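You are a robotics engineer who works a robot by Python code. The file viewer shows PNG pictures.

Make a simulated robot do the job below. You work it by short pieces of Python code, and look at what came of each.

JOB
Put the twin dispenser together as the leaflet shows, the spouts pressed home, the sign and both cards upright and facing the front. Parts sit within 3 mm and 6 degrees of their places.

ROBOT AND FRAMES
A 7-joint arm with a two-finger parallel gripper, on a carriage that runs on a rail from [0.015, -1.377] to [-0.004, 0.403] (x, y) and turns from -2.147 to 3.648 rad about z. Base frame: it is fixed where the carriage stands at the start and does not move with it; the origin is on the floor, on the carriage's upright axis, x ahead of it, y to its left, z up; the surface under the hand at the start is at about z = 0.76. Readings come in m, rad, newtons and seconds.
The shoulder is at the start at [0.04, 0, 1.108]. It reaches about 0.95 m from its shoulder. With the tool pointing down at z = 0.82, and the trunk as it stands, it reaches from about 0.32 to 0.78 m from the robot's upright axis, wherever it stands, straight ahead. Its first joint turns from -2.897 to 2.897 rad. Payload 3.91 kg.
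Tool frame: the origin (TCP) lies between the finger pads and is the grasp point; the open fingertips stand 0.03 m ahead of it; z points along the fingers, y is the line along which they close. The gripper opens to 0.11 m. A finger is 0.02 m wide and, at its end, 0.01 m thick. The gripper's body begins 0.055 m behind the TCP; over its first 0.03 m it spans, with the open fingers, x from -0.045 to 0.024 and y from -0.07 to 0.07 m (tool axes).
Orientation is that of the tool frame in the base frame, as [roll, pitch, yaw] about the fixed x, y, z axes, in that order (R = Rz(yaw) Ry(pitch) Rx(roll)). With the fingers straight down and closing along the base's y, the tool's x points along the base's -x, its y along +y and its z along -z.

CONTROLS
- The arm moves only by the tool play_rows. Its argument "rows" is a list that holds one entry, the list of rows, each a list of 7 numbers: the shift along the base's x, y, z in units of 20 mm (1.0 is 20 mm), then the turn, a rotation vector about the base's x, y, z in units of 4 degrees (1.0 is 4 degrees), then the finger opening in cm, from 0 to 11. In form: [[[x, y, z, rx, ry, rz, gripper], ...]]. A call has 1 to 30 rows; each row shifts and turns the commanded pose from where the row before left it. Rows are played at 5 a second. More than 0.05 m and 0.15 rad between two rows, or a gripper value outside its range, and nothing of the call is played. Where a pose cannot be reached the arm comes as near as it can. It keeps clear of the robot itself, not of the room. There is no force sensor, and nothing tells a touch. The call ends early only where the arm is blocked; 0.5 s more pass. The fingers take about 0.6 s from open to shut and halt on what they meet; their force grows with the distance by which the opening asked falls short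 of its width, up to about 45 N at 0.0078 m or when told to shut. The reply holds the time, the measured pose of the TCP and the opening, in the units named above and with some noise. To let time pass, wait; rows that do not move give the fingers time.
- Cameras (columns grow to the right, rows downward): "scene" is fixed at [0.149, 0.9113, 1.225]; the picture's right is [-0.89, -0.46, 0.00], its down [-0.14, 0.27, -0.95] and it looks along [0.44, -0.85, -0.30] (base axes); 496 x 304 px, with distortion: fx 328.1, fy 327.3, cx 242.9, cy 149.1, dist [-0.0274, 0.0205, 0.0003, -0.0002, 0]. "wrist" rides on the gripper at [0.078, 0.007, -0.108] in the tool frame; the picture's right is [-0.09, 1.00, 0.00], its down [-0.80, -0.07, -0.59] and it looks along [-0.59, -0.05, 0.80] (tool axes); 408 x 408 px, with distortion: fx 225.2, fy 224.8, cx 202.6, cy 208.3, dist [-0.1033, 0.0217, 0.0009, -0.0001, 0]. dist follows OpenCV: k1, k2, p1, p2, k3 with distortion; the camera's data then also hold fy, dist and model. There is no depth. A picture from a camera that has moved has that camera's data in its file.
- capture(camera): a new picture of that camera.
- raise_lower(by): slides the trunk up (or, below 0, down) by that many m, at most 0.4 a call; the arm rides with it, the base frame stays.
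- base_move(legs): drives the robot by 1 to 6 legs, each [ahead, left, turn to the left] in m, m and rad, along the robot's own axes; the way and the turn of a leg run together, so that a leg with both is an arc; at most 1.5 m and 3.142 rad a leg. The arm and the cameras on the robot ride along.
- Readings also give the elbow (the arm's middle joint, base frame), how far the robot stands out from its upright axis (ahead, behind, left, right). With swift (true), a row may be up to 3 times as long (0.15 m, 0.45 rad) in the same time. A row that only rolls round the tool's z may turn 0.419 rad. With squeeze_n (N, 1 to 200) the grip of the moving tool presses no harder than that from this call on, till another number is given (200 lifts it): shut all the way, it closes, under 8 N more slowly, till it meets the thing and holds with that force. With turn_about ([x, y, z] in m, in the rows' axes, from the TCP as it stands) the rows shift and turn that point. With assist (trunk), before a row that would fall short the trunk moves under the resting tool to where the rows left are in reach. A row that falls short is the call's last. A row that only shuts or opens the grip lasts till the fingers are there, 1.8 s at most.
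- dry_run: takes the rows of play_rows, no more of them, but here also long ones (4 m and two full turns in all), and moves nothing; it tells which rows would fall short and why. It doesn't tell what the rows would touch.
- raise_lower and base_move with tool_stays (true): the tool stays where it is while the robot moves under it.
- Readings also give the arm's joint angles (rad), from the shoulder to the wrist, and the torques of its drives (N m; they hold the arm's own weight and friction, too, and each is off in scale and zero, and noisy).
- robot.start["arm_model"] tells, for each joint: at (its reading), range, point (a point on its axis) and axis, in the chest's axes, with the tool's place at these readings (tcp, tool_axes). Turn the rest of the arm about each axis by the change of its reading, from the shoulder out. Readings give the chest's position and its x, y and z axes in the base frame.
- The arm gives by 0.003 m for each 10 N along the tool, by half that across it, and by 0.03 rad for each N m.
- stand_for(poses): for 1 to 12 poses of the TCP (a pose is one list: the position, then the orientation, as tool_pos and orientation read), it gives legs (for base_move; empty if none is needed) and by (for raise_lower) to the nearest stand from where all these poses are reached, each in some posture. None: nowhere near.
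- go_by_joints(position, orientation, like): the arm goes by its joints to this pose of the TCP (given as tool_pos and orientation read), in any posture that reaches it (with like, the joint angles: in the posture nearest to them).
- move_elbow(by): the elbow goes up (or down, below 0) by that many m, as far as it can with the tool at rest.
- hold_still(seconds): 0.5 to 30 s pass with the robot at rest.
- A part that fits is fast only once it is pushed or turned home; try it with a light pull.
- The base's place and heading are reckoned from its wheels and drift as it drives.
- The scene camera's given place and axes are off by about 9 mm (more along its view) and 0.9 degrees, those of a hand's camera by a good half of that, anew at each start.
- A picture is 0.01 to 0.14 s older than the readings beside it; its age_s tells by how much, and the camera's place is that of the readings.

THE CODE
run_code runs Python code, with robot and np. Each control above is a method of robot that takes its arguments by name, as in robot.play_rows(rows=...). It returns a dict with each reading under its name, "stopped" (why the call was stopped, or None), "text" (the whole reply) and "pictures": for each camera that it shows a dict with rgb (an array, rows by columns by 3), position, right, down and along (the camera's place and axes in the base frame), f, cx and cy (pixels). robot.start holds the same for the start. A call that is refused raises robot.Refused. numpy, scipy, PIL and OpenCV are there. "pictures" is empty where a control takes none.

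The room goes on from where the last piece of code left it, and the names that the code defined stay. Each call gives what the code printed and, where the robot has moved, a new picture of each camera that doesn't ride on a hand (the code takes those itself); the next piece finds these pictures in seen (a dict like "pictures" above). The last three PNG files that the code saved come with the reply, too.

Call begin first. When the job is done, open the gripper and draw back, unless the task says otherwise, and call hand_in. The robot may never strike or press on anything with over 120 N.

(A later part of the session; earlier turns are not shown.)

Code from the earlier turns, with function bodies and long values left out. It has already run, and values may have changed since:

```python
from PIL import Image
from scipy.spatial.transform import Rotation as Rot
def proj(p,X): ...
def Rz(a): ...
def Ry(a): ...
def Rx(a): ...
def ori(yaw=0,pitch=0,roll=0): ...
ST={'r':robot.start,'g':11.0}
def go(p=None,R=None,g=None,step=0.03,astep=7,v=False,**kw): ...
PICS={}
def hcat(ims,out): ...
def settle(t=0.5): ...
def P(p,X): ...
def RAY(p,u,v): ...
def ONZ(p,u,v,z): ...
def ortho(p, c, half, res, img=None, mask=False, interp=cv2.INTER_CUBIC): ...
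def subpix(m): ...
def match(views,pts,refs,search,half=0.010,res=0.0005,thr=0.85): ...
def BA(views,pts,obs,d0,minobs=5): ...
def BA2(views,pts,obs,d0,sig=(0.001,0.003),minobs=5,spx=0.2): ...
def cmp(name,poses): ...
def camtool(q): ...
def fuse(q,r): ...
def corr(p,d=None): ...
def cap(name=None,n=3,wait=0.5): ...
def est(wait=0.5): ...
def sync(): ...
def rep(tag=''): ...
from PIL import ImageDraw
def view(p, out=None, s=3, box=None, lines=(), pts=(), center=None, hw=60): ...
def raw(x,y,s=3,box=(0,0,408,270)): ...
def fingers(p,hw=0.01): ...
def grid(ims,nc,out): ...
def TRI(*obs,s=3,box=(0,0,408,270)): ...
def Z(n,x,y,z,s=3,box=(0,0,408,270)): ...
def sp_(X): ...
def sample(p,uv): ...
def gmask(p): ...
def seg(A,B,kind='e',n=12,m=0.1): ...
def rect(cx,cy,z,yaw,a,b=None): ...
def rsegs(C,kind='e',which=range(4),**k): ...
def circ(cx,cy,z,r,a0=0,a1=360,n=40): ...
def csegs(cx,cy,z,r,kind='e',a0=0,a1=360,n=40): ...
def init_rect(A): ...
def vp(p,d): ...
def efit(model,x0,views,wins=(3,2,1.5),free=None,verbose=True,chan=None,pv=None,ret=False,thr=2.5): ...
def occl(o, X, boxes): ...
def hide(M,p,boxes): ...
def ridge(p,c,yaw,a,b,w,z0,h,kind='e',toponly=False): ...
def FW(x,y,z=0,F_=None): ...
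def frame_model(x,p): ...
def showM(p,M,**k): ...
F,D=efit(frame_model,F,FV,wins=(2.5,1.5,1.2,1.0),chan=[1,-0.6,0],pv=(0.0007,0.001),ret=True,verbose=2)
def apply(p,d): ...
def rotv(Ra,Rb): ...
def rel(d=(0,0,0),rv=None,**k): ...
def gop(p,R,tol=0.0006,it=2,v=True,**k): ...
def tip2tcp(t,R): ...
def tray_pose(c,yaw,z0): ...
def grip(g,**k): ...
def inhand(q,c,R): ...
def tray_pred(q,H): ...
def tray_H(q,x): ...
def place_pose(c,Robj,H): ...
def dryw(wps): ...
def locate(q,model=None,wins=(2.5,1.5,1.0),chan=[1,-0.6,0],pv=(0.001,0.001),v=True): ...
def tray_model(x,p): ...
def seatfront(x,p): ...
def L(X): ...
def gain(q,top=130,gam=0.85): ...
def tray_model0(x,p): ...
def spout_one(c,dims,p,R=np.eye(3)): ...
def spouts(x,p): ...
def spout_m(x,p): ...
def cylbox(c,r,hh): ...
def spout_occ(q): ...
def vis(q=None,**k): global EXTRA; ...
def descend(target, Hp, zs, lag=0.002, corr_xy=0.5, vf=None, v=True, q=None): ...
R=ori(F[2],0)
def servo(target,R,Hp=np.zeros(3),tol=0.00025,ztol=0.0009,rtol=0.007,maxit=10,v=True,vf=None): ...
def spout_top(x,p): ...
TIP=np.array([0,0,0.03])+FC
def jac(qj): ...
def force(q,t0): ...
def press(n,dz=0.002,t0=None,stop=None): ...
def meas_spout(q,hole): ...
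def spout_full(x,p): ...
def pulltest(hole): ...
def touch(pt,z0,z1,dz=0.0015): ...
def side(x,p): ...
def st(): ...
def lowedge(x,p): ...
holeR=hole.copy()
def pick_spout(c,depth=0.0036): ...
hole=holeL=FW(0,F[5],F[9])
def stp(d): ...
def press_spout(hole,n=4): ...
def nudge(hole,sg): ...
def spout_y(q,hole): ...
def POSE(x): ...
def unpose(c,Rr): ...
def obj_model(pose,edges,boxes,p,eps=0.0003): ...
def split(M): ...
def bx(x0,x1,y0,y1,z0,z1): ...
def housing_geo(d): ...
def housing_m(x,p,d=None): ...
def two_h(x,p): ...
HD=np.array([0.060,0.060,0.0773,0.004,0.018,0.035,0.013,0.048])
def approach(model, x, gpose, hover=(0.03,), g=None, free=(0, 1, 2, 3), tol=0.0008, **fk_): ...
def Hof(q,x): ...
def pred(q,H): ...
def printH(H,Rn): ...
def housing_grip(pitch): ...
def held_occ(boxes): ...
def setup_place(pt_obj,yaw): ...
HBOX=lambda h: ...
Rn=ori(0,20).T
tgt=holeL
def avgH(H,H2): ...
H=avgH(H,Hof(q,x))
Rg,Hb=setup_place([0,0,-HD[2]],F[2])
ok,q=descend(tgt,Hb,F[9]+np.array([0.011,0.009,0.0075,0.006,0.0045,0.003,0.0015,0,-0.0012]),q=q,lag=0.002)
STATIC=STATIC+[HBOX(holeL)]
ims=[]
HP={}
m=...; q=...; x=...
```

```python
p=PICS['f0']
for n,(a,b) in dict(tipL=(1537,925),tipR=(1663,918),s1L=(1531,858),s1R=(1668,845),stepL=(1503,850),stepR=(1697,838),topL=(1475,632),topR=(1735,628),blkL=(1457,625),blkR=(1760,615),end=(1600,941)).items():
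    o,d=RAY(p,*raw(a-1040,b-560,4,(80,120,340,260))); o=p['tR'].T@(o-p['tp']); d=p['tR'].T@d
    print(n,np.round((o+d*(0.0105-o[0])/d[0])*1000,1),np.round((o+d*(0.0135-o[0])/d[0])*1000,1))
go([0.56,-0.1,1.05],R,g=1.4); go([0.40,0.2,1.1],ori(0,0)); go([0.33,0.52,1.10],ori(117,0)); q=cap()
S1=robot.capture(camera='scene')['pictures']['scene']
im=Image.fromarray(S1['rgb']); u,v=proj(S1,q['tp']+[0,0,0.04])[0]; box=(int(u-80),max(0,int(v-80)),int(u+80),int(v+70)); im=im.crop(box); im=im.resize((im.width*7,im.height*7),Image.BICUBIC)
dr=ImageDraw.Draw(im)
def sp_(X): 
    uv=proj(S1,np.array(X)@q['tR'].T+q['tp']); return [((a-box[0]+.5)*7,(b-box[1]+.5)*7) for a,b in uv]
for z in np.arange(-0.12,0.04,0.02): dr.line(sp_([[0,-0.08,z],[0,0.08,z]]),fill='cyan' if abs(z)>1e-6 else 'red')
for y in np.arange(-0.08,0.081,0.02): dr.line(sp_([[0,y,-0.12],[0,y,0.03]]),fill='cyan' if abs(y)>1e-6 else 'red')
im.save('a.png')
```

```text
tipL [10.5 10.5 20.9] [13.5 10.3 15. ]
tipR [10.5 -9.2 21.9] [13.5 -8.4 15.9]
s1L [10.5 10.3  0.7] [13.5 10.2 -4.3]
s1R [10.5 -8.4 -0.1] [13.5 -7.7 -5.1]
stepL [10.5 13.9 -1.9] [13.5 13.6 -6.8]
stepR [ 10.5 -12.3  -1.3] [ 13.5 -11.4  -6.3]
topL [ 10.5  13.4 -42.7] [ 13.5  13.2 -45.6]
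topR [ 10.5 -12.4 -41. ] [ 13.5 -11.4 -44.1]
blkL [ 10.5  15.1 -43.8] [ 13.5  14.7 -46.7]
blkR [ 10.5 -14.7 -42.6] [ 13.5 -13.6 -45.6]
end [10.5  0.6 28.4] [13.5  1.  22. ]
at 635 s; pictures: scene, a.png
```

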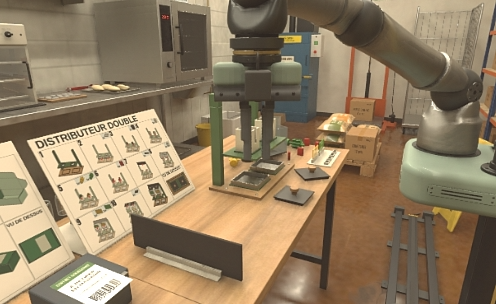

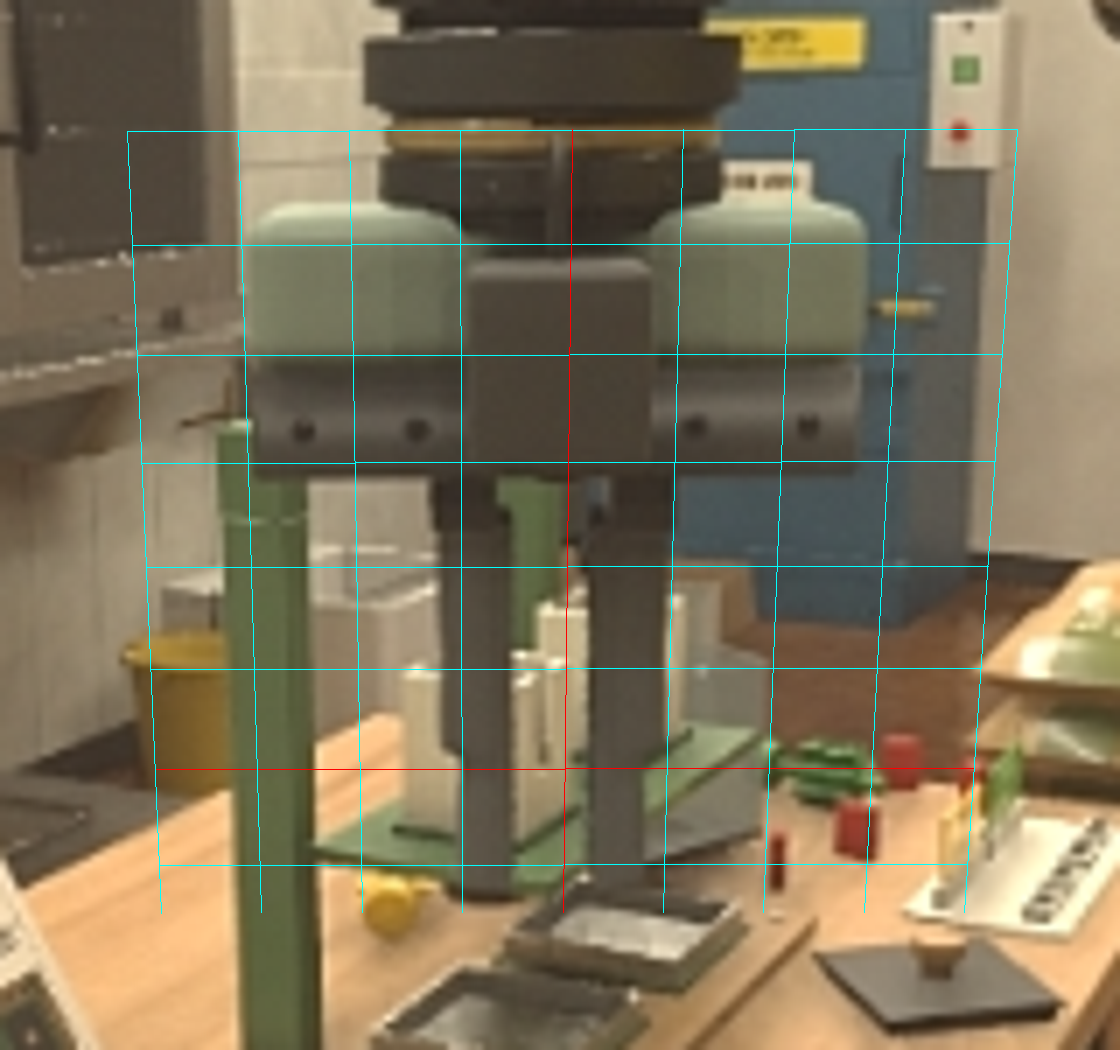

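```python
go([0.40,0.2,1.1],ori(0,0),g=2.2); go([0.58,-0.016,1.03],R)
def repress(h,xh):
    c=np.array([xh[0],xh[1],h[2]])
    go(c+[0,0,0.095]-R@TIP,R); q=servo(c+[0,0,0.082],R,TIP,tol=0.0005,v=False)
    ok,q=descend(c,TIP,h[2]+np.array([0.074,0.062,0.05,0.04,0.03,0.02,0.014]),q=q,lag=0.003,v=False); print(ok,np.round((q['tp']+q['tR']@TIP-c)*1000,2))
    if ok:
        t0=q['tq'].copy()
        for d in [0.002,0.002,0.0035,0.0035,0.0035,0.0035]:
            rel([0,0,-d]); q=vis(); X=q['tp']+q['tR']@TIP; print(np.round((X-c)*1000,2),'F',np.round(force(q,t0),0))
        settle(1.0); rel([0,0,0.018],step=0.005)
    q=vis(); X=q['tp']+q['tR']@TIP; e=c-X; e[2]=0.012; rel(e*[0.6,0.6,1]); rel([0,0,0.07],step=0.01)
repress(holeL,HP['L']); repress(holeR,HP['R'])
grip(11)
for nm,h in(('R',holeR),('L',holeL)):
    go(h+[0.008,0,0.135],R); q=vis(cap(n=8)); PICS['in'+nm]=q
    xh=efit(housing_m,[*(h+[0,0,HD[2]]),F[2],0,0],[q],thr=5,wins=(2,1.5,1),free=[0,1,2,3]); print((xh[:3]-h)*1000); HP[nm]=xh
    c,Rr=POSE(xh); hb=[(c+Rr@bc,xh[3],np.array(hh)+0.0008) for bc,hh in housing_geo(HD)[1]]
    x=efit(m,h+[0,0,0.0109],[q],free=[0,1],thr=1.2,wins=(1.5,1)); print('spout',nm,(x-h)*1000)
```

```text
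False [-0.48 -0.59 48.5 ]
False [ 0.98 -0.56 48.69]
fit [ 0.6123 -0.1659  0.9628  0.7504  0.      0.    ] n 169 med px 0.17 
[-0.4868  0.0955 77.9056]
fit [ 0.6124 -0.1666  0.8958] n 60 med px 0.14 
spout R [-0.4515 -0.6203 10.9   ]
fit [ 0.6109 -0.0164  0.9629  0.8973  0.      0.    ] n 168 med px 0.14 
[ 0.1092 -0.4594 78.0574]
fit [ 0.6107 -0.0156  0.8958] n 68 med px 0.18 
spout L [-0.0393  0.3225 10.9   ]
at 675 s; pictures: scene
```

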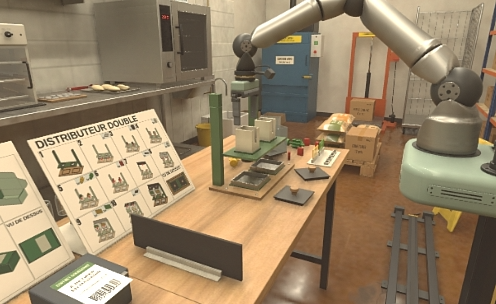

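```python
def spout_in(nm,h,show=False):
    go(h+[0.008,0,0.135],R); q=vis(cap(n=8))
    xh=efit(housing_m,[*(h+[0,0,HD[2]]),F[2],0,0],[q],thr=5,wins=(2,1.5,1),free=[0,1,2,3],verbose=False); HP[nm]=xh
    c,Rr=POSE(xh); hb=[(c+Rr@bc,xh[3],np.array(hh)+0.001) for bc,hh in housing_geo(HD)[1]]+cylbox(h-[0,0,0.5],0.001,0.001)
    m=lambda x,p:hide(csegs(x[0],x[1],x[2]-0.0452,0.018,'e',-65,65,60)+csegs(*x[:3],0.018,'e',140,220,30),p,hb)
    x=efit(m,h+[0,0,0.0109],[q],free=[0,1],thr=5,wins=(2,1.5,1),verbose=False); print(nm,'housing',np.round((xh[:3]-h)*1000,2),'spout',np.round((x-h)*1000,2))
    return showM(q,m(x,q),s=10,center=h+[0,0,0.02],hw=(40,35))
def repress(h,xh):
    c0=np.array([xh[0],xh[1],h[2]]); grip(0.0)
    go(c0+[0,0,0.095]-R@TIP,R); q=servo(c0+[0,0,0.082],R,TIP,tol=0.0006,v=False)
    ok,q=descend(c0,TIP,h[2]+np.array([0.072,0.060,0.052,0.049,0.046,0.035,0.025,0.016]),q=q,lag=0.002,v=False); print(ok,np.round((q['tp']+q['tR']@TIP-c0)*1000,2))
    if ok:
      for sx in(1,-1):
        c=c0+Rz(F[2])@[sx*0.0128,0,0]
        q=servo(c+[0,0,0.0145],R,TIP,tol=0.0005,v=False,maxit=5); t0=q['tq'].copy()
        for d in [0.002,0.002,0.0035,0.0035,0.0035]:
            rel([0,0,-d]); q=vis(); X=q['tp']+q['tR']@TIP; print(np.round((X-c)*1000,2),'F',np.round(force(q,t0),0))
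            if X[2]-h[2]<0.009: break
        settle(1.0); rel([0,0,0.017],step=0.005)
    q=vis(); X=q['tp']+q['tR']@TIP; e=c0-X; e[2]=0.003; rel(e); rel([0,0,0.075],step=0.012); grip(11)
ims=[spout_in('L',holeL)]; repress(holeL,HP['L']); ims.append(spout_in('L',holeL)); hcat(ims,'a.png')
```

```text
L housing [ 0.15 -0.26 77.24] spout [-0.85  0.04 10.9 ]
True [ 0.02 -0.4  16.1 ]
[-0.32  0.6  12.29] F [-1. -1.  1.]
[ 0.47 -0.2  11.99] F [-1. -0.  3.]
[ 0.61 -0.24 11.97] F [-3. -1. 13.]
[ 0.75 -0.23 11.89] F [-3. -2. 18.]
[ 1.05  0.09 11.21] F [-3. -4. 27.]
[ 0.33  0.15 12.67] F [-0. -0. -0.]
[ 0.44  0.33 11.31] F [-0. -1.  3.]
[ 0.45  0.27 11.3 ] F [-3.  1. 10.]
[ 0.49  0.27 11.28] F [-4. -0. 19.]
[ 0.51  0.3  11.23] F [-5. -0. 27.]
L housing [-0.08 -0.46 78.01] spout [-0.82 -0.19 10.9 ]
at 723 s; pictures: scene, a.png
```

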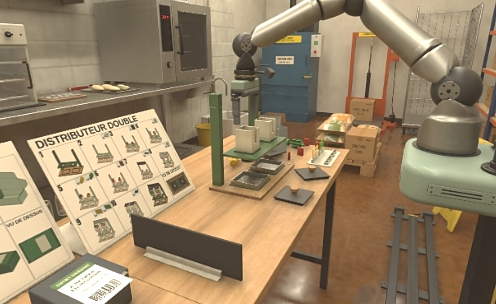

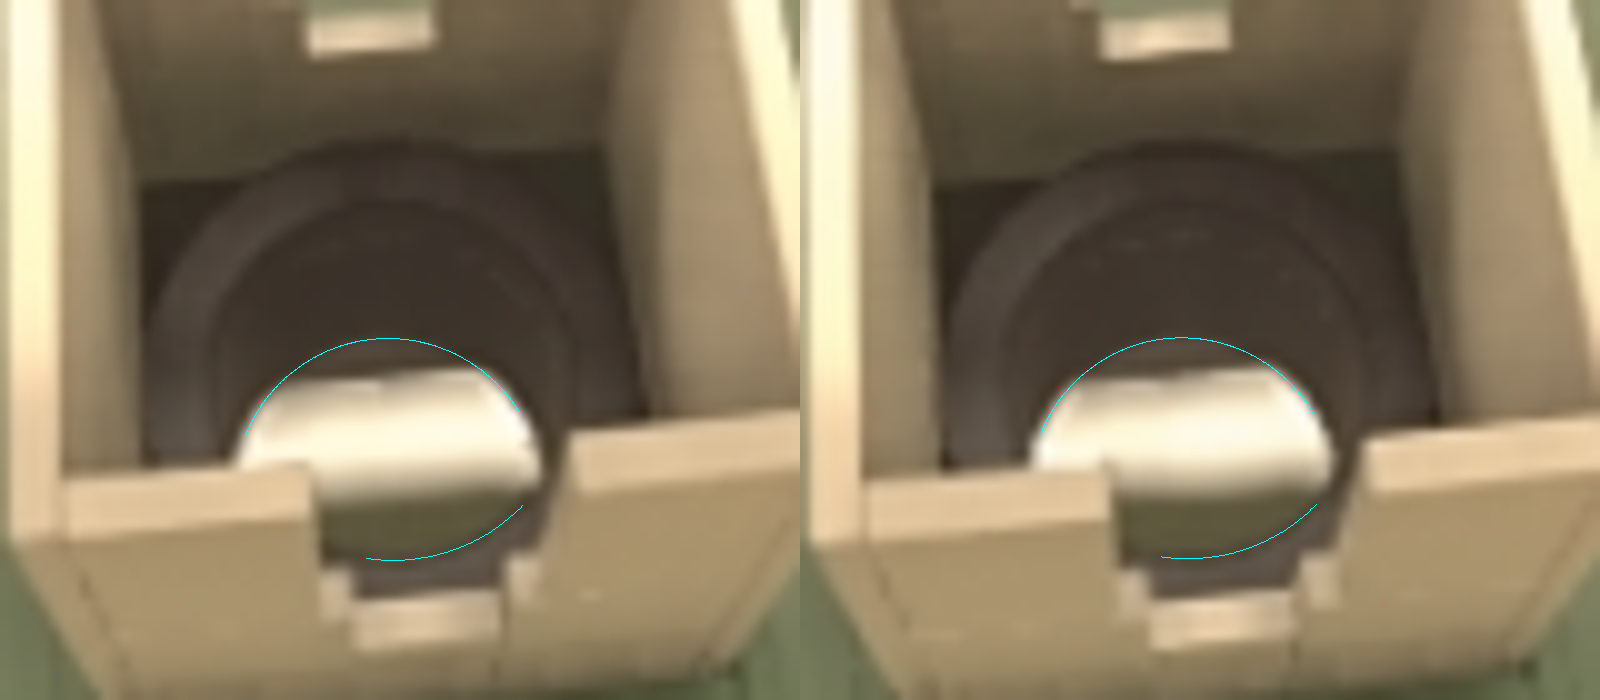

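```python
ims=[spout_in('R',holeR)]; repress(holeR,HP['R']); ims.append(spout_in('R',holeR))
go([0.56,-0.3,1.04],R); go([0.58,-0.48,0.96],ori(0,0)); cap('g1')
go([0.57,-0.49,0.91],ori(0,0)); cap('g2')
view('g2','a.png',s=4)
```

```text
R housing [-0.19 -0.07 77.31] spout [-0.89 -0.24 10.9 ]
True [-0.91  0.7  16.55]
[ 0.19  1.13 13.99] F [ 1. -1. -1.]
[ 0.49  0.45 12.03] F [ 2. -1.  1.]
[ 0.59  0.47 11.97] F [-1. -1.  9.]
[ 0.94  0.52 11.92] F [ 1. -3. 16.]
[ 1.11  0.49 11.8 ] F [-2. -3. 25.]
[ 0.19 -0.34 12.02] F [ 0. -0. -1.]
[ 0.27 -0.47 11.37] F [-2.  1.  3.]
[ 0.22 -0.42 11.41] F [ 1. -0. 10.]
[ 0.3  -0.39 11.37] F [-0. -0. 18.]
[ 0.25 -0.4  11.36] F [-6.  1. 27.]
R housing [-0.4   0.11 77.84] spout [-1.11 -0.08 10.9 ]
at 777 s; pictures: scene, a.png
```

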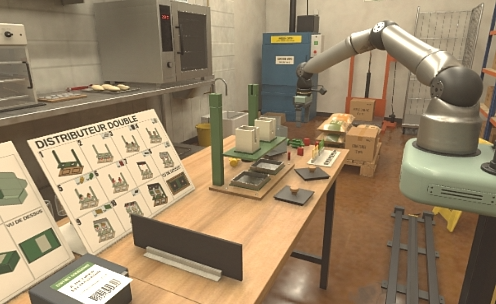

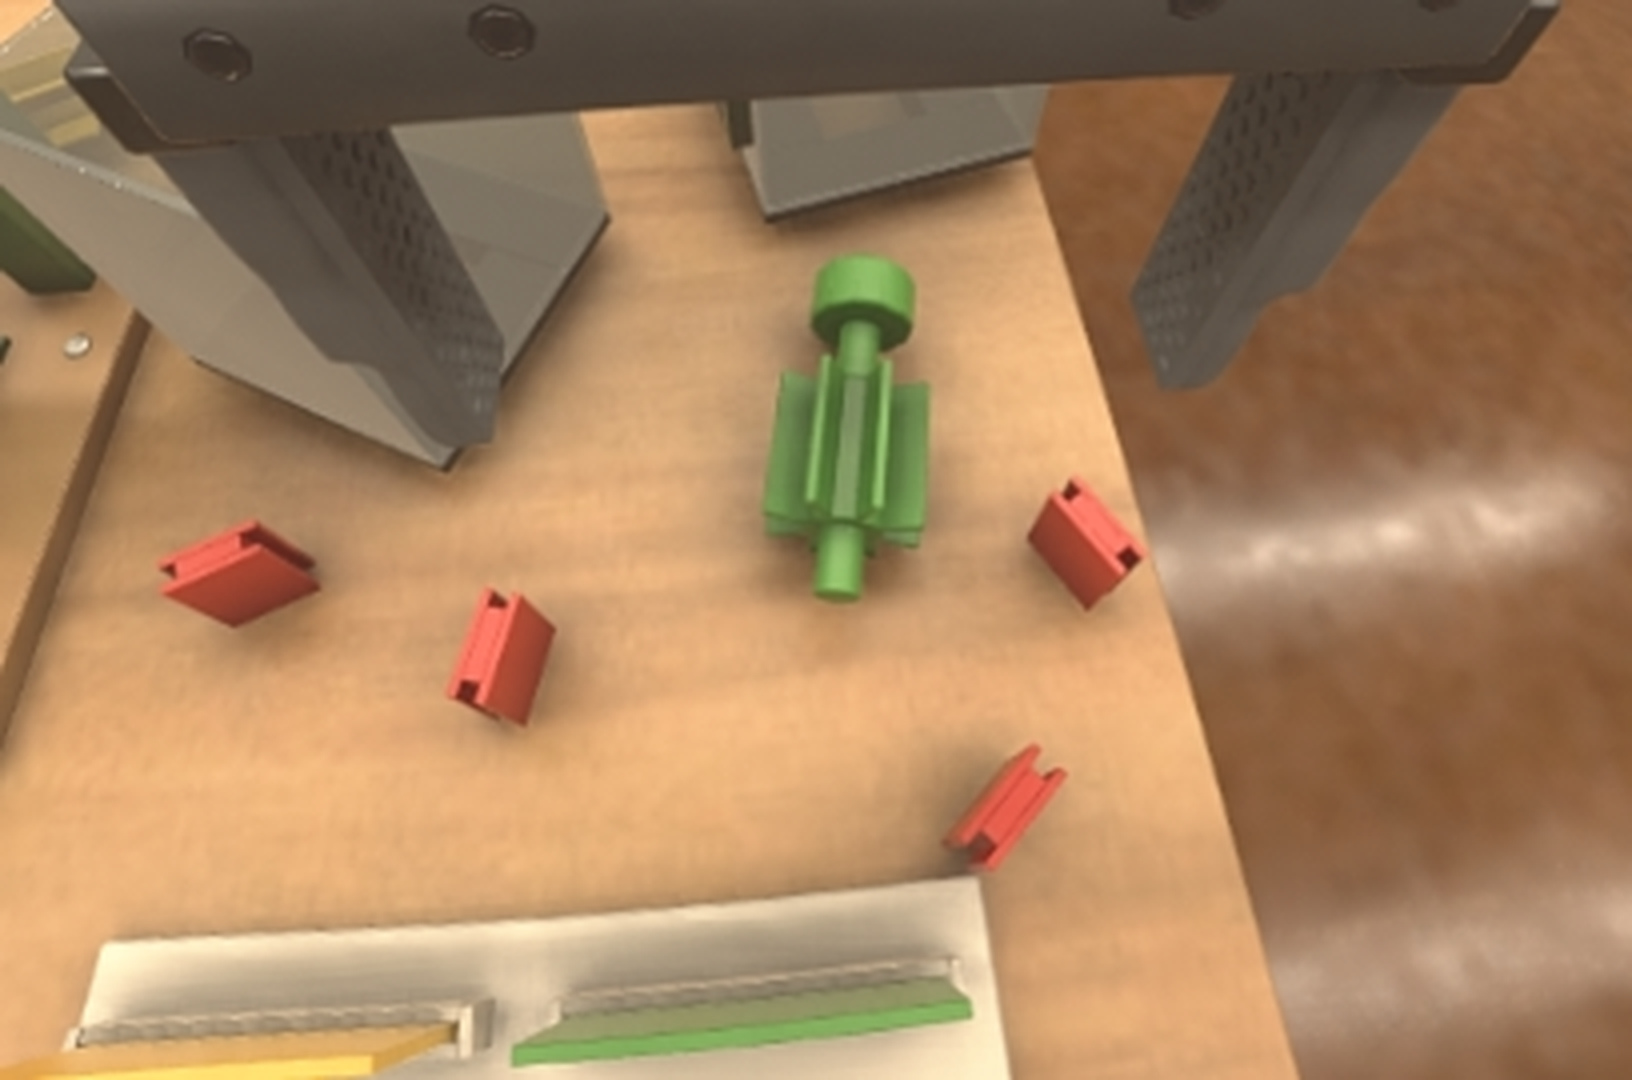

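```python
go([0.55,-0.47,0.93],ori(0,0)); go([0.55,-0.49,0.93],ori(90,0)); go([0.57,-0.485,0.90],ori(90,0)); cap('g3')
go([0.56,-0.50,0.88],ori(75,25)); cap('g4')
go([0.55,-0.47,0.98],ori(45,0)); go([0.60,-0.45,1.03],ori(20,0)); cap('g5'); go([0.64,-0.42,1.03],ori(0,0)); cap('g6')
view('g3','a.png');view('g4','b.png');view('g6','c.png')
```

```text
at 789 s; pictures: scene, a.png, b.png, c.png
```

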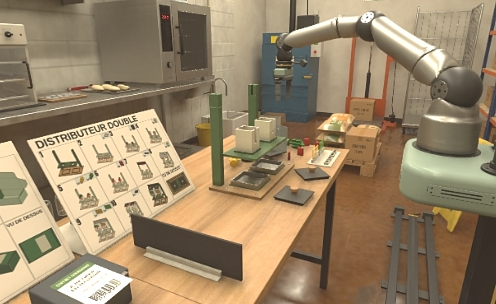

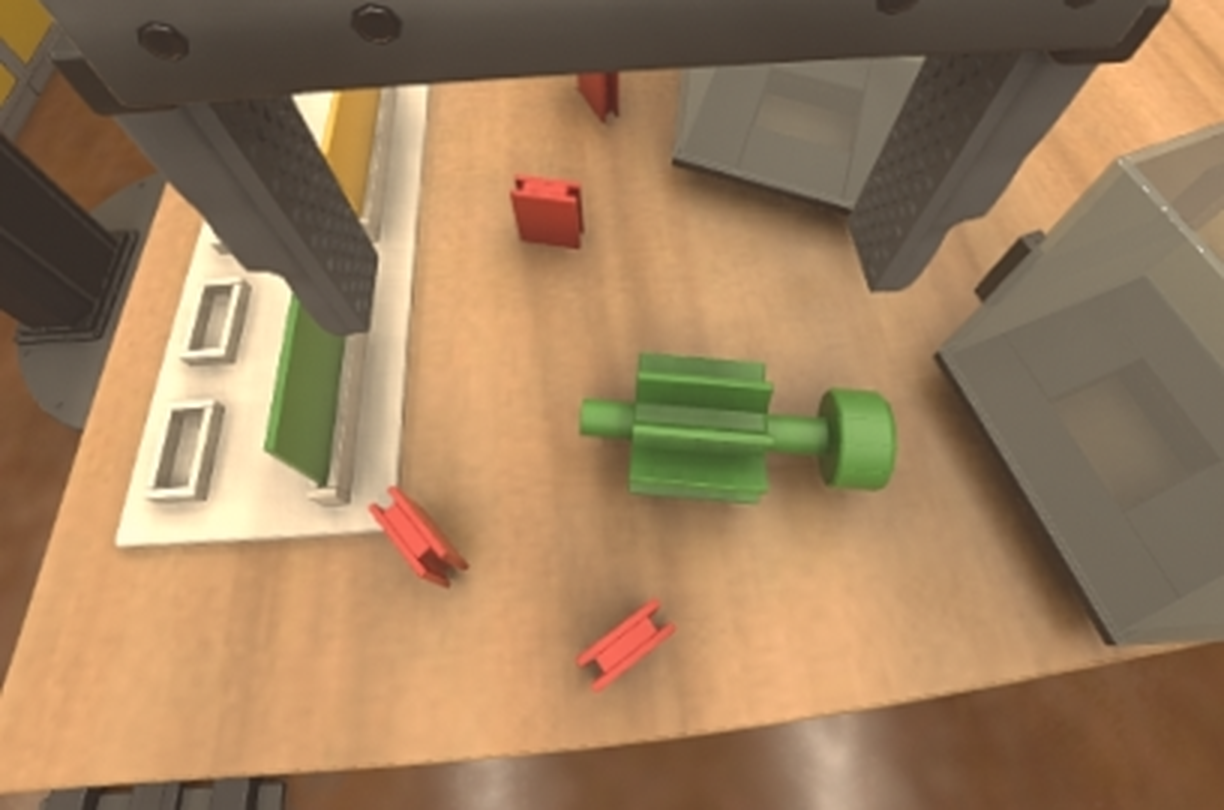

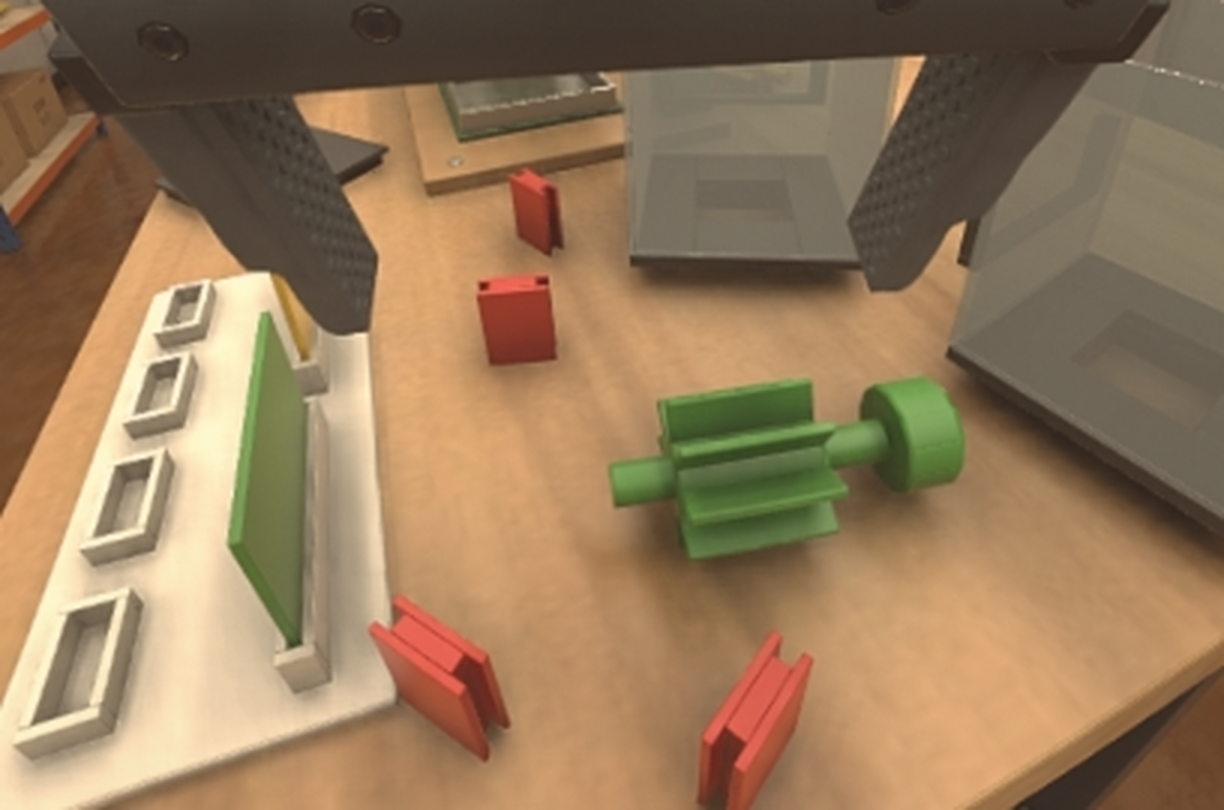

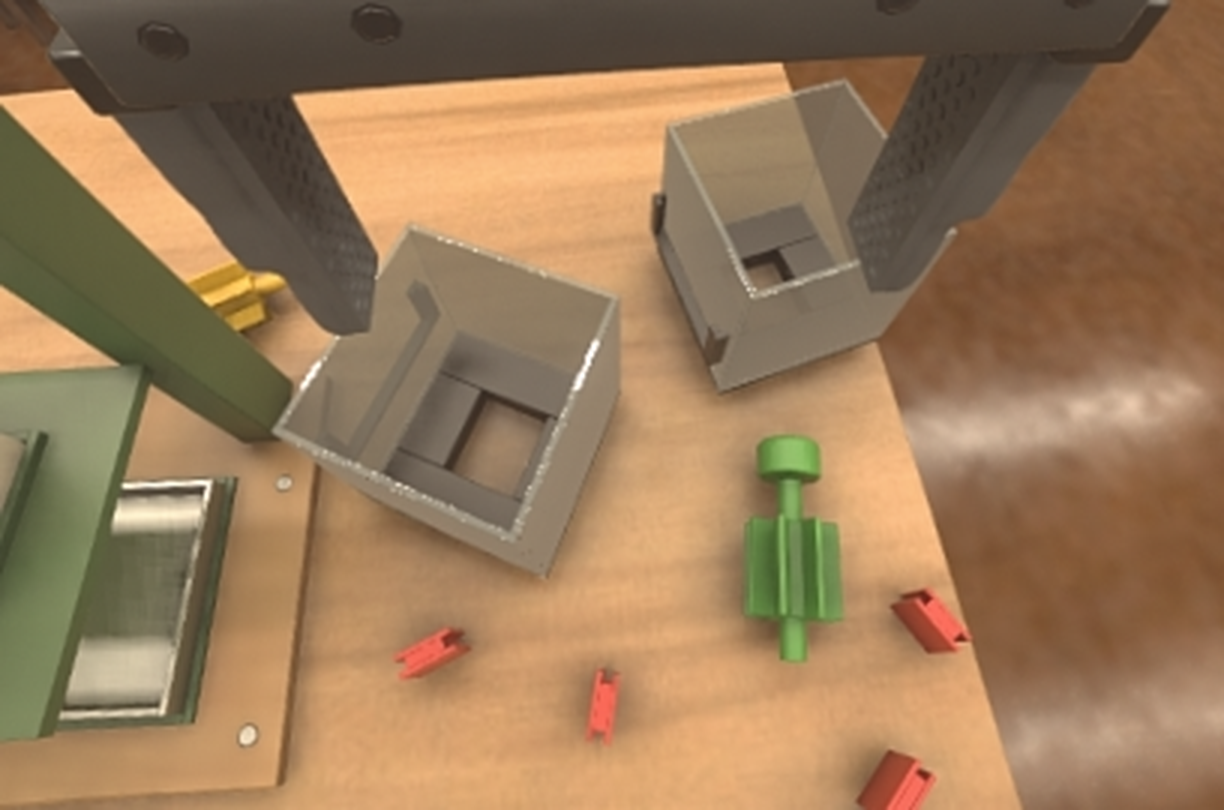

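```python
def TRI2(*obs):
    A=np.zeros((3,3));b=np.zeros(3);ob=[]
    for n,x,y,s in obs:
        p=PICS[n]; u,v=raw(x,y,s); o,d=RAY(p,u,v); M=np.eye(3)-np.outer(d,d); A+=M;b+=M@o; ob.append((p,u,v))
    X=np.linalg.solve(A,b)
    return X,np.round([np.linalg.norm(P(p,[X])[0]-[u,v]) for p,u,v in ob],1)
print('axle end',TRI2(('g2',837,586,4),('g3',582,417,3),('g4',612,486,3),('g6',794,657,3)))
print('knob mid',TRI2(('g2',863,301,4),('g3',858,440,3),('g4',912,434,3),('g6',789,458,3)))
print('hop2 bottom near-left',TRI2(('g2',768,218,4),('g3',937,358,3),('g4',947,354,3),('g6',721,391,3)))
print('hop2 top near-left',TRI2(('g3',1119,160,3),('g6',756,295,3)))
print('hop1 bottom',TRI2(('g2',447,468,4),('g3',673,163,3),('g4',630,262,3),('g6',545,575,3)))
view('g5','a.png')
```

```text
axle end (array([ 0.5563, -0.4902,  0.7826]), array([1.2, 1. , 1.7, 0.9]))
knob mid (array([ 0.6437, -0.5062,  0.781 ]), array([0.2, 0.4, 0.6, 0.4]))
hop2 bottom near-left (array([ 0.6838, -0.4788,  0.7742]), array([0.1, 0.2, 0.8, 0.5]))
hop2 top near-left (array([ 0.6836, -0.4787,  0.8887]), array([1.3, 0.6]))
hop1 bottom (array([ 0.6009, -0.3816,  0.774 ]), array([0.4, 0.3, 0.5, 0.5]))
at 789 s; pictures: a.png
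```

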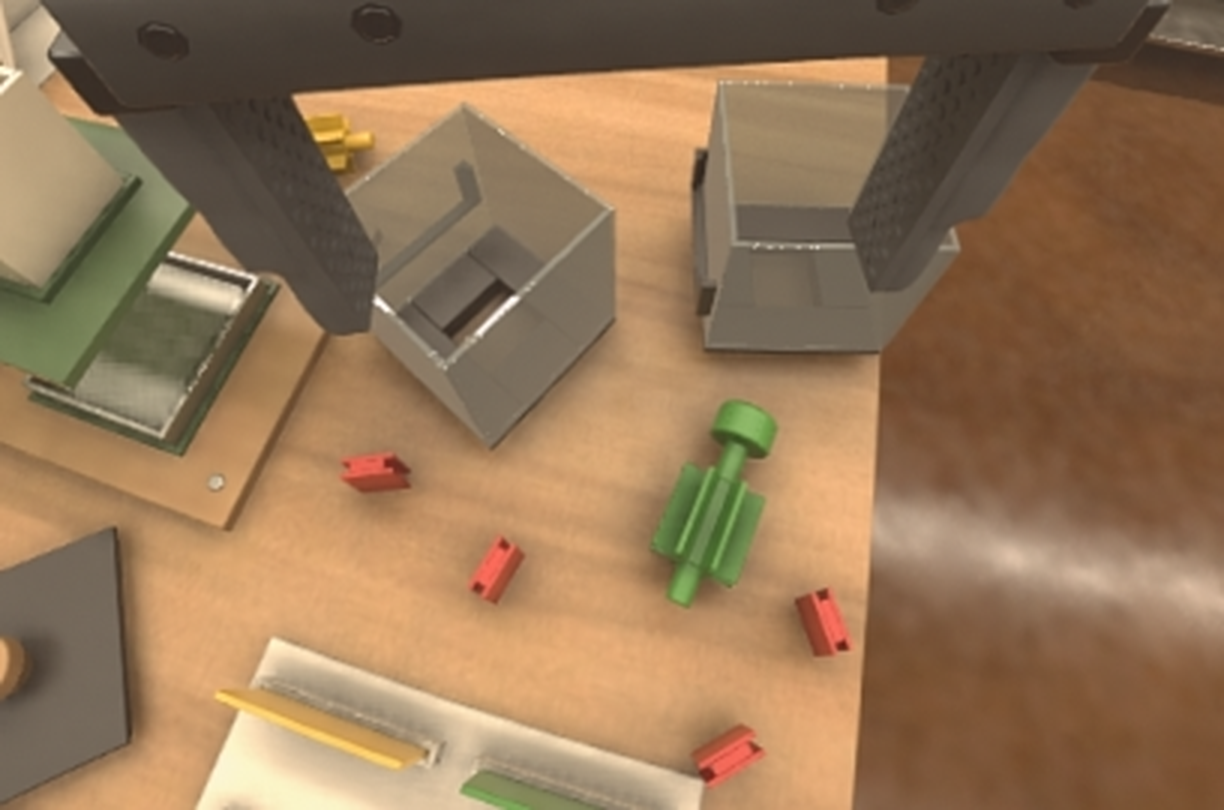

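```python
print('hop1 top',[TRI2(('g5',a,b,3),('g6',c,d,3)) for a,b,c,d in((464,103,411,225),(615,209,620,298),(447,369,513,543))])
print('hop2 top',[TRI2(('g5',a,b,3),('g6',c,d,3)) for a,b,c,d in((719,82,667,126),(733,246,756,295),(958,249,957,231))])
# wheel frame: origin centre of the paddles, +x from knob to the free end (as installed), z up
WD=np.array([0.020,0.0235,0.0025,0.006,0.036,0.0465,0.0625,0.015,0.0])  # half length, R, paddle thickness, axle r, free end, knob in, knob out, knob r, phase
def cyl_sil(o,x0,x1,r,n=6,m=0.15):
    a=np.arctan2(o[2],o[1]); d=np.hypot(o[1],o[2]); out=[]
    for sg in(1,-1):
        b=a+sg*np.arccos(min(r/d,1)); out.append(seg([x0,r*np.cos(b),r*np.sin(b)],[x1,r*np.cos(b),r*np.sin(b)],n=n,m=m))
    return out
def cyl_cap(o,x,r,far,n=8,span=60):
    a=np.arctan2(o[2],o[1])+(np.pi if far else 0)+np.radians(np.linspace(-span,span,n))
    return [(np.stack([np.full(n,x),r*np.cos(a),r*np.sin(a)],1),np.stack([0*a,-np.sin(a),np.cos(a)],1),'e')]
def wheel_m(x,p,d=None,NP=6):
    L_,Rw,t,ra,xe,k0,k1,rk,_=WD if d is None else d
    c,Rr=POSE(x); o=(p['o']-c)@Rr; E=cyl_sil(o,L_,xe,ra,4,0.2)+cyl_sil(o,-k0,-L_,ra,6)+cyl_sil(o,-k1,-k0,rk,5,0.25)
    E+=cyl_cap(o,xe,ra,o[0]>xe,4)+cyl_cap(o,-k1+0.0005,rk-0.0005,o[0]<-k1,8)+cyl_cap(o,-k0-0.0005,rk-0.0005,o[0]>-k0,8)
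    for k in range(NP):
        Q=Rx(360/NP*k); ol=o@Q  # paddle along +y of Q
        sz=-np.sign(ol[2])
        Ek=[seg([-L_,Rw,s*t/2],[L_,Rw,s*t/2],n=8) for s in(1,-1)]
        for sx in(1,-1):
            s=-np.sign(ol[2]) if sx*o[0]>L_ else np.sign(ol[2])
            Ek.append(seg([sx*L_,0.010,s*t/2],[sx*L_,Rw,s*t/2],n=3,m=0.2))
        E+=[(X@Q.T,T@Q.T,k_) for X,T,k_ in Ek]
    out=[]
    for X,T,k_ in E:
        hit=np.zeros(len(X),bool)
        for k in range(NP*2):
            Q=Rx(180/NP*k); a0=o@Q; dd=(X-o)@Q; dd=np.where(abs(dd)<1e-9,1e-9,dd); bs=[bx(-k1,-k0,-rk*.96,rk*.96,-rk*.2,rk*.2),bx(-k0,xe,-ra*.95,ra*.95,-ra*.2,ra*.2)] if k<NP else []
            if k%2==0: bs.append(bx(-L_,L_,0,Rw,-t/2,t/2))
            for bc,h in bs:
                h=h-0.0003; a=a0-bc; t0=(-h-a)/dd; t1=(h-a)/dd; lo=np.minimum(t0,t1).max(1); hi=np.maximum(t0,t1).min(1); hit|=(lo<hi)&(lo<1)&(hi>0)
        out.append((X@Rr.T+c,T@Rr.T,np.where(hit,'x',k_)))
    return split(out)
xw=np.array([0.591,-0.4966,0.7815,169.6,0,0])
hcat([showM(n,wheel_m(xw,PICS[n]),s=6,center=xw[:3]+[0.012,0,0],hw=hw_) for n,hw_ in(('g2',(40,60)),('g4',(70,45)))],'a.png')
```

```text
hop1 top [(array([ 0.7268, -0.3383,  0.8932]), array([0.1, 0.1])), (array([ 0.6888, -0.4247,  0.8874]), array([0.2, 0.3])), (array([ 0.6012, -0.3815,  0.8857]), array([0.4, 0.5]))]
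hop2 top [(array([ 0.7802, -0.4554,  0.8855]), array([0.2, 0.2])), (array([ 0.6834, -0.4786,  0.8889]), array([0.6, 0.7])), (array([ 0.7055, -0.5728,  0.8895]), array([0.3, 0.3]))]
at 789 s; pictures: a.png
```

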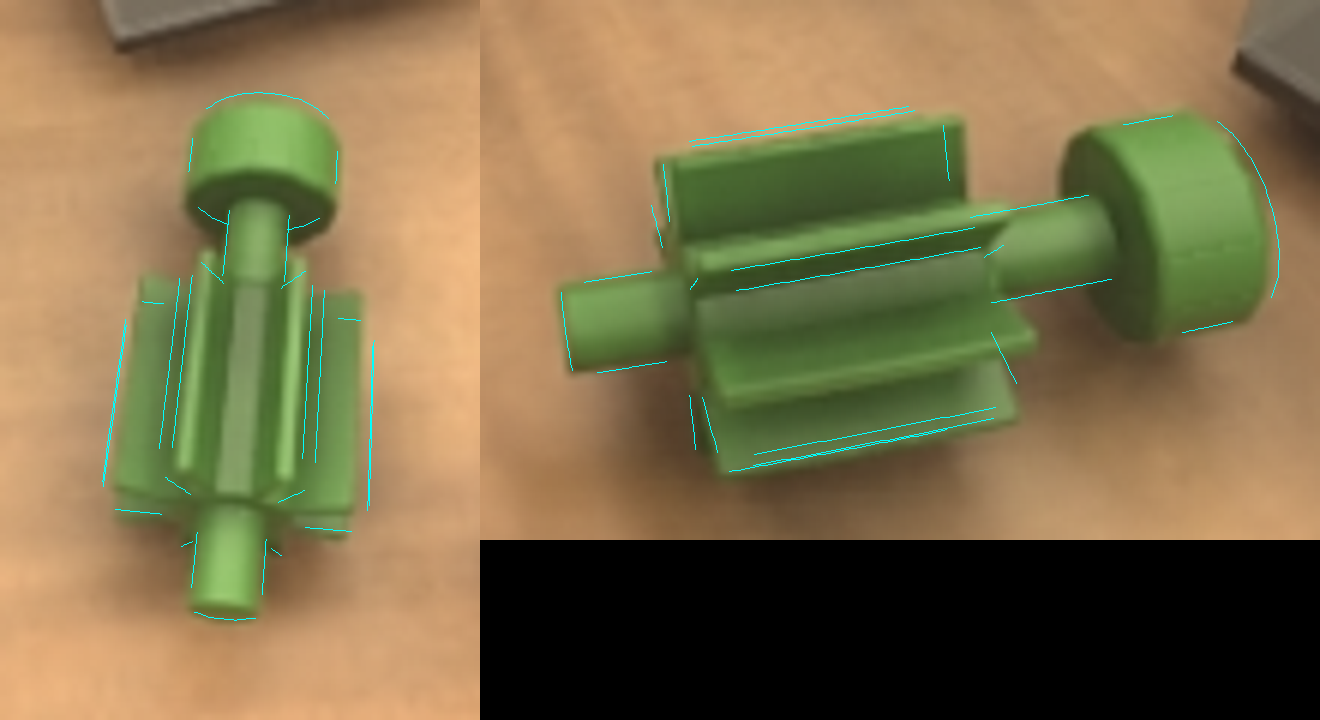

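```python
wheel_m.__defaults__=(None,8)
WD=np.array([0.0205,0.022,0.0025,0.006,0.0365,0.0425,0.060,0.015,0.0])
xw=np.array([0.592,-0.4968,0.781,169.6,0,22.5])
x,D=efit(lambda x,p:wheel_m(x[:6],p,x[6:]),[*xw,*WD],['g2','g3','g4','g6'],free=[0,1,2,3,6,7,9,10,11,12,13],pv=(0.0007,0.001),ret=True,verbose=2,wins=(2.5,1.5,1),thr=4)
xw=x[:6].copy(); WD=x[6:].copy()
Q=[apply(PICS[n],d) for n,d in zip(['g2','g3','g4'],D)]
hcat([showM(q,wheel_m(xw,q),s=6,center=xw[:3]+[0.012,0,0],hw=hw_) for q,hw_ in((Q[0],(35,60)),(Q[1],(60,45)),(Q[2],(40,45)))],'a.png'); showM(Q[2],wheel_m(xw,Q[2]),s=10,center=xw[:3]+[0.012,0,0],hw=(70,45),out='b.png')
```

```text
fit [  0.5927  -0.4964   0.7814 169.4496   0.      22.5      0.0208   0.022    0.0025   0.0059   0.0379   0.0419   0.0593   0.0156   0.    ] n 523 med px 0.2 sd*1e3 [ 0.45  0.4   1.01 75.09  0.1   0.1   0.07  0.2   0.3   0.29  0.1 ]
at 789 s; pictures: a.png, b.png
```

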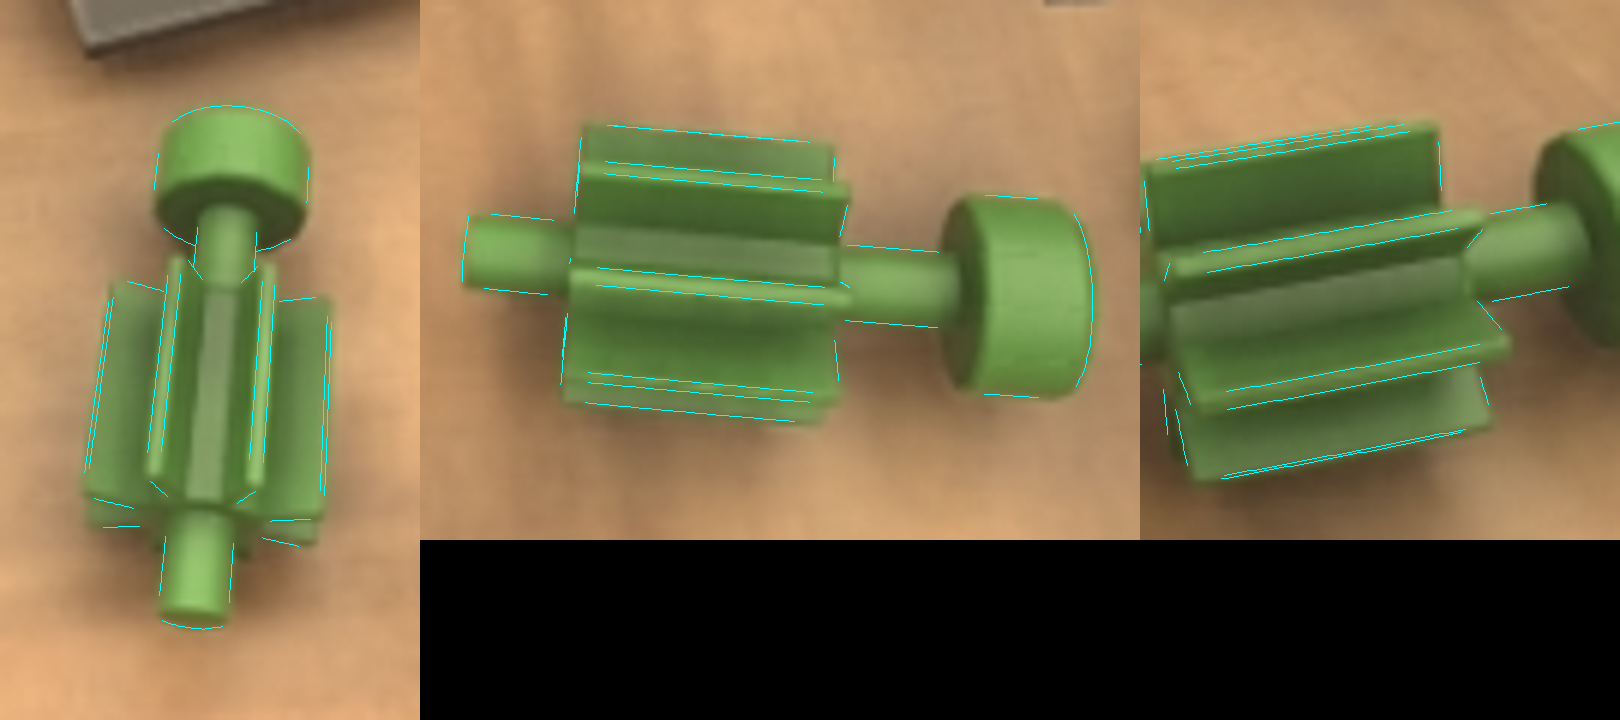

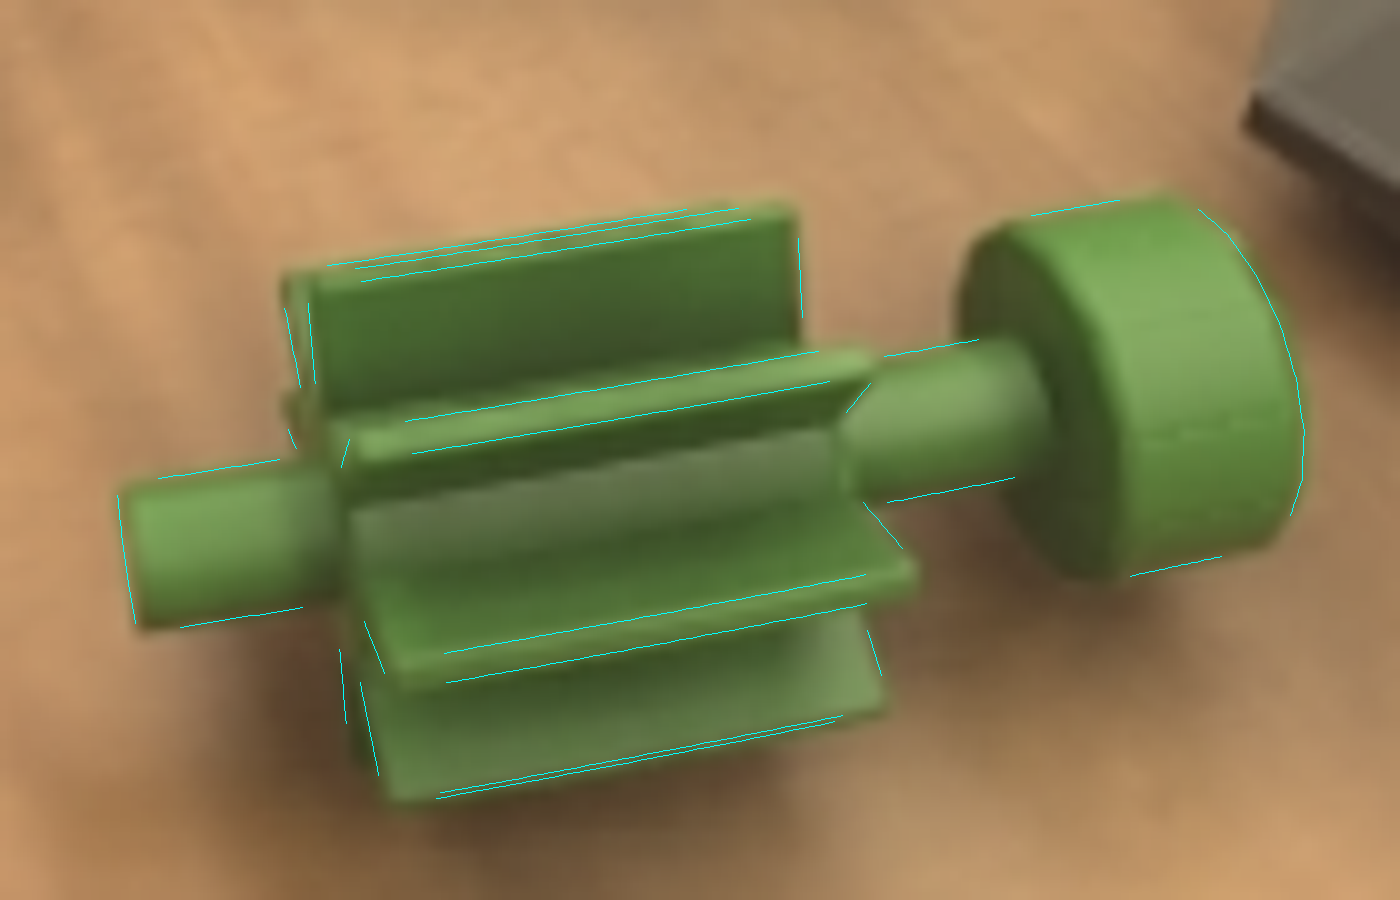

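```python
WD=np.array([0.021,0.022,0.0025,0.006,0.038,0.042,0.0595,0.0158,0.0])
def wheel_grip(x,lean=0,flip=False):
    c,Rr=POSE(x); Rg=ori(x[3]+(180 if flip else 0),lean); return tip2tcp(c+Rr@[-0.051,0,0]+[0,0,-0.007],Rg),Rg
tp,Rg=wheel_grip(xw,-4); print(tp)
print(dryw([([0.60,-0.48,0.98],ori(85,0)),(tp+[0,0,0.14],Rg),(tp,Rg)]))
```

```text
[ 0.6409 -0.5046  0.8044]
would fall short: row 22, 25 (row 22: joint 7 at its end (1 is at the shoulder); short by 0.005 m and 0.122 rad; another posture of the arm reaches the last pose; with assist the robot looks for a place from which the rows are in reach)
at 789 s; pictures: scene
```

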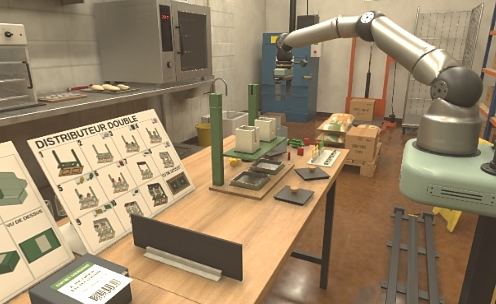

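```python
print(ST['r']['joint angles'])
for lean in(-4,0):
    tp,Rg=wheel_grip(xw,lean)
    print(dryw([([0.60,-0.48,1.0],ori(-95,0)),(tp+[0,0,0.14],Rg),(tp,Rg)]))
print(robot.stand_for(poses=[[*tp,*Rot.from_matrix(Rg).as_euler('xyz')]])['text'])
```

```text
[0.813, 1.025, 0.754, 0.97, -0.639, 1.349, -0.201]
every row is in reach
every row is in reach
legs: [[0.0046, -0.315, 0.0]]
by: -0.1
at 789 s; pictures: scene
```

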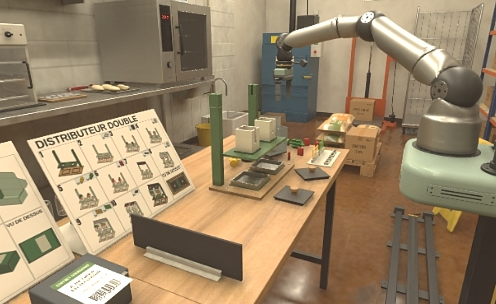

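```python
tp,Rg=wheel_grip(xw,-4)
go([0.60,-0.48,1.0],ori(-95,0),g=5.0); go(tp+[0,0,0.14],Rg); rep()
gop(tp+[0,0,0.06],Rg,step=0.015); q=cap('w1')
x=efit(wheel_m,xw,[q],free=[0,1,2,3],thr=4,wins=(3,1.5,1)); showM(q,wheel_m(x,q),out='a.png')
```

```text
t 796.3 pos [ 0.6392 -0.5054  0.9425] err mm [-1.7 -0.8 -1.9] rot err [-0.05 -0.16 -0.21] grip 0.0503 q [ 0.65  1.13  0.14  0.81 -0.1   1.14  2.77]
gop [ 0.6415 -0.505   0.8648] err mm [ 0.6 -0.4  0.5] deg [-0.19  0.26  0.27] its 2 grip 0.0503
fit [  0.5921  -0.4971   0.7807 169.5392   0.      22.5   ] n 123 med px 0.21
at 801 s; pictures: scene, a.png
```

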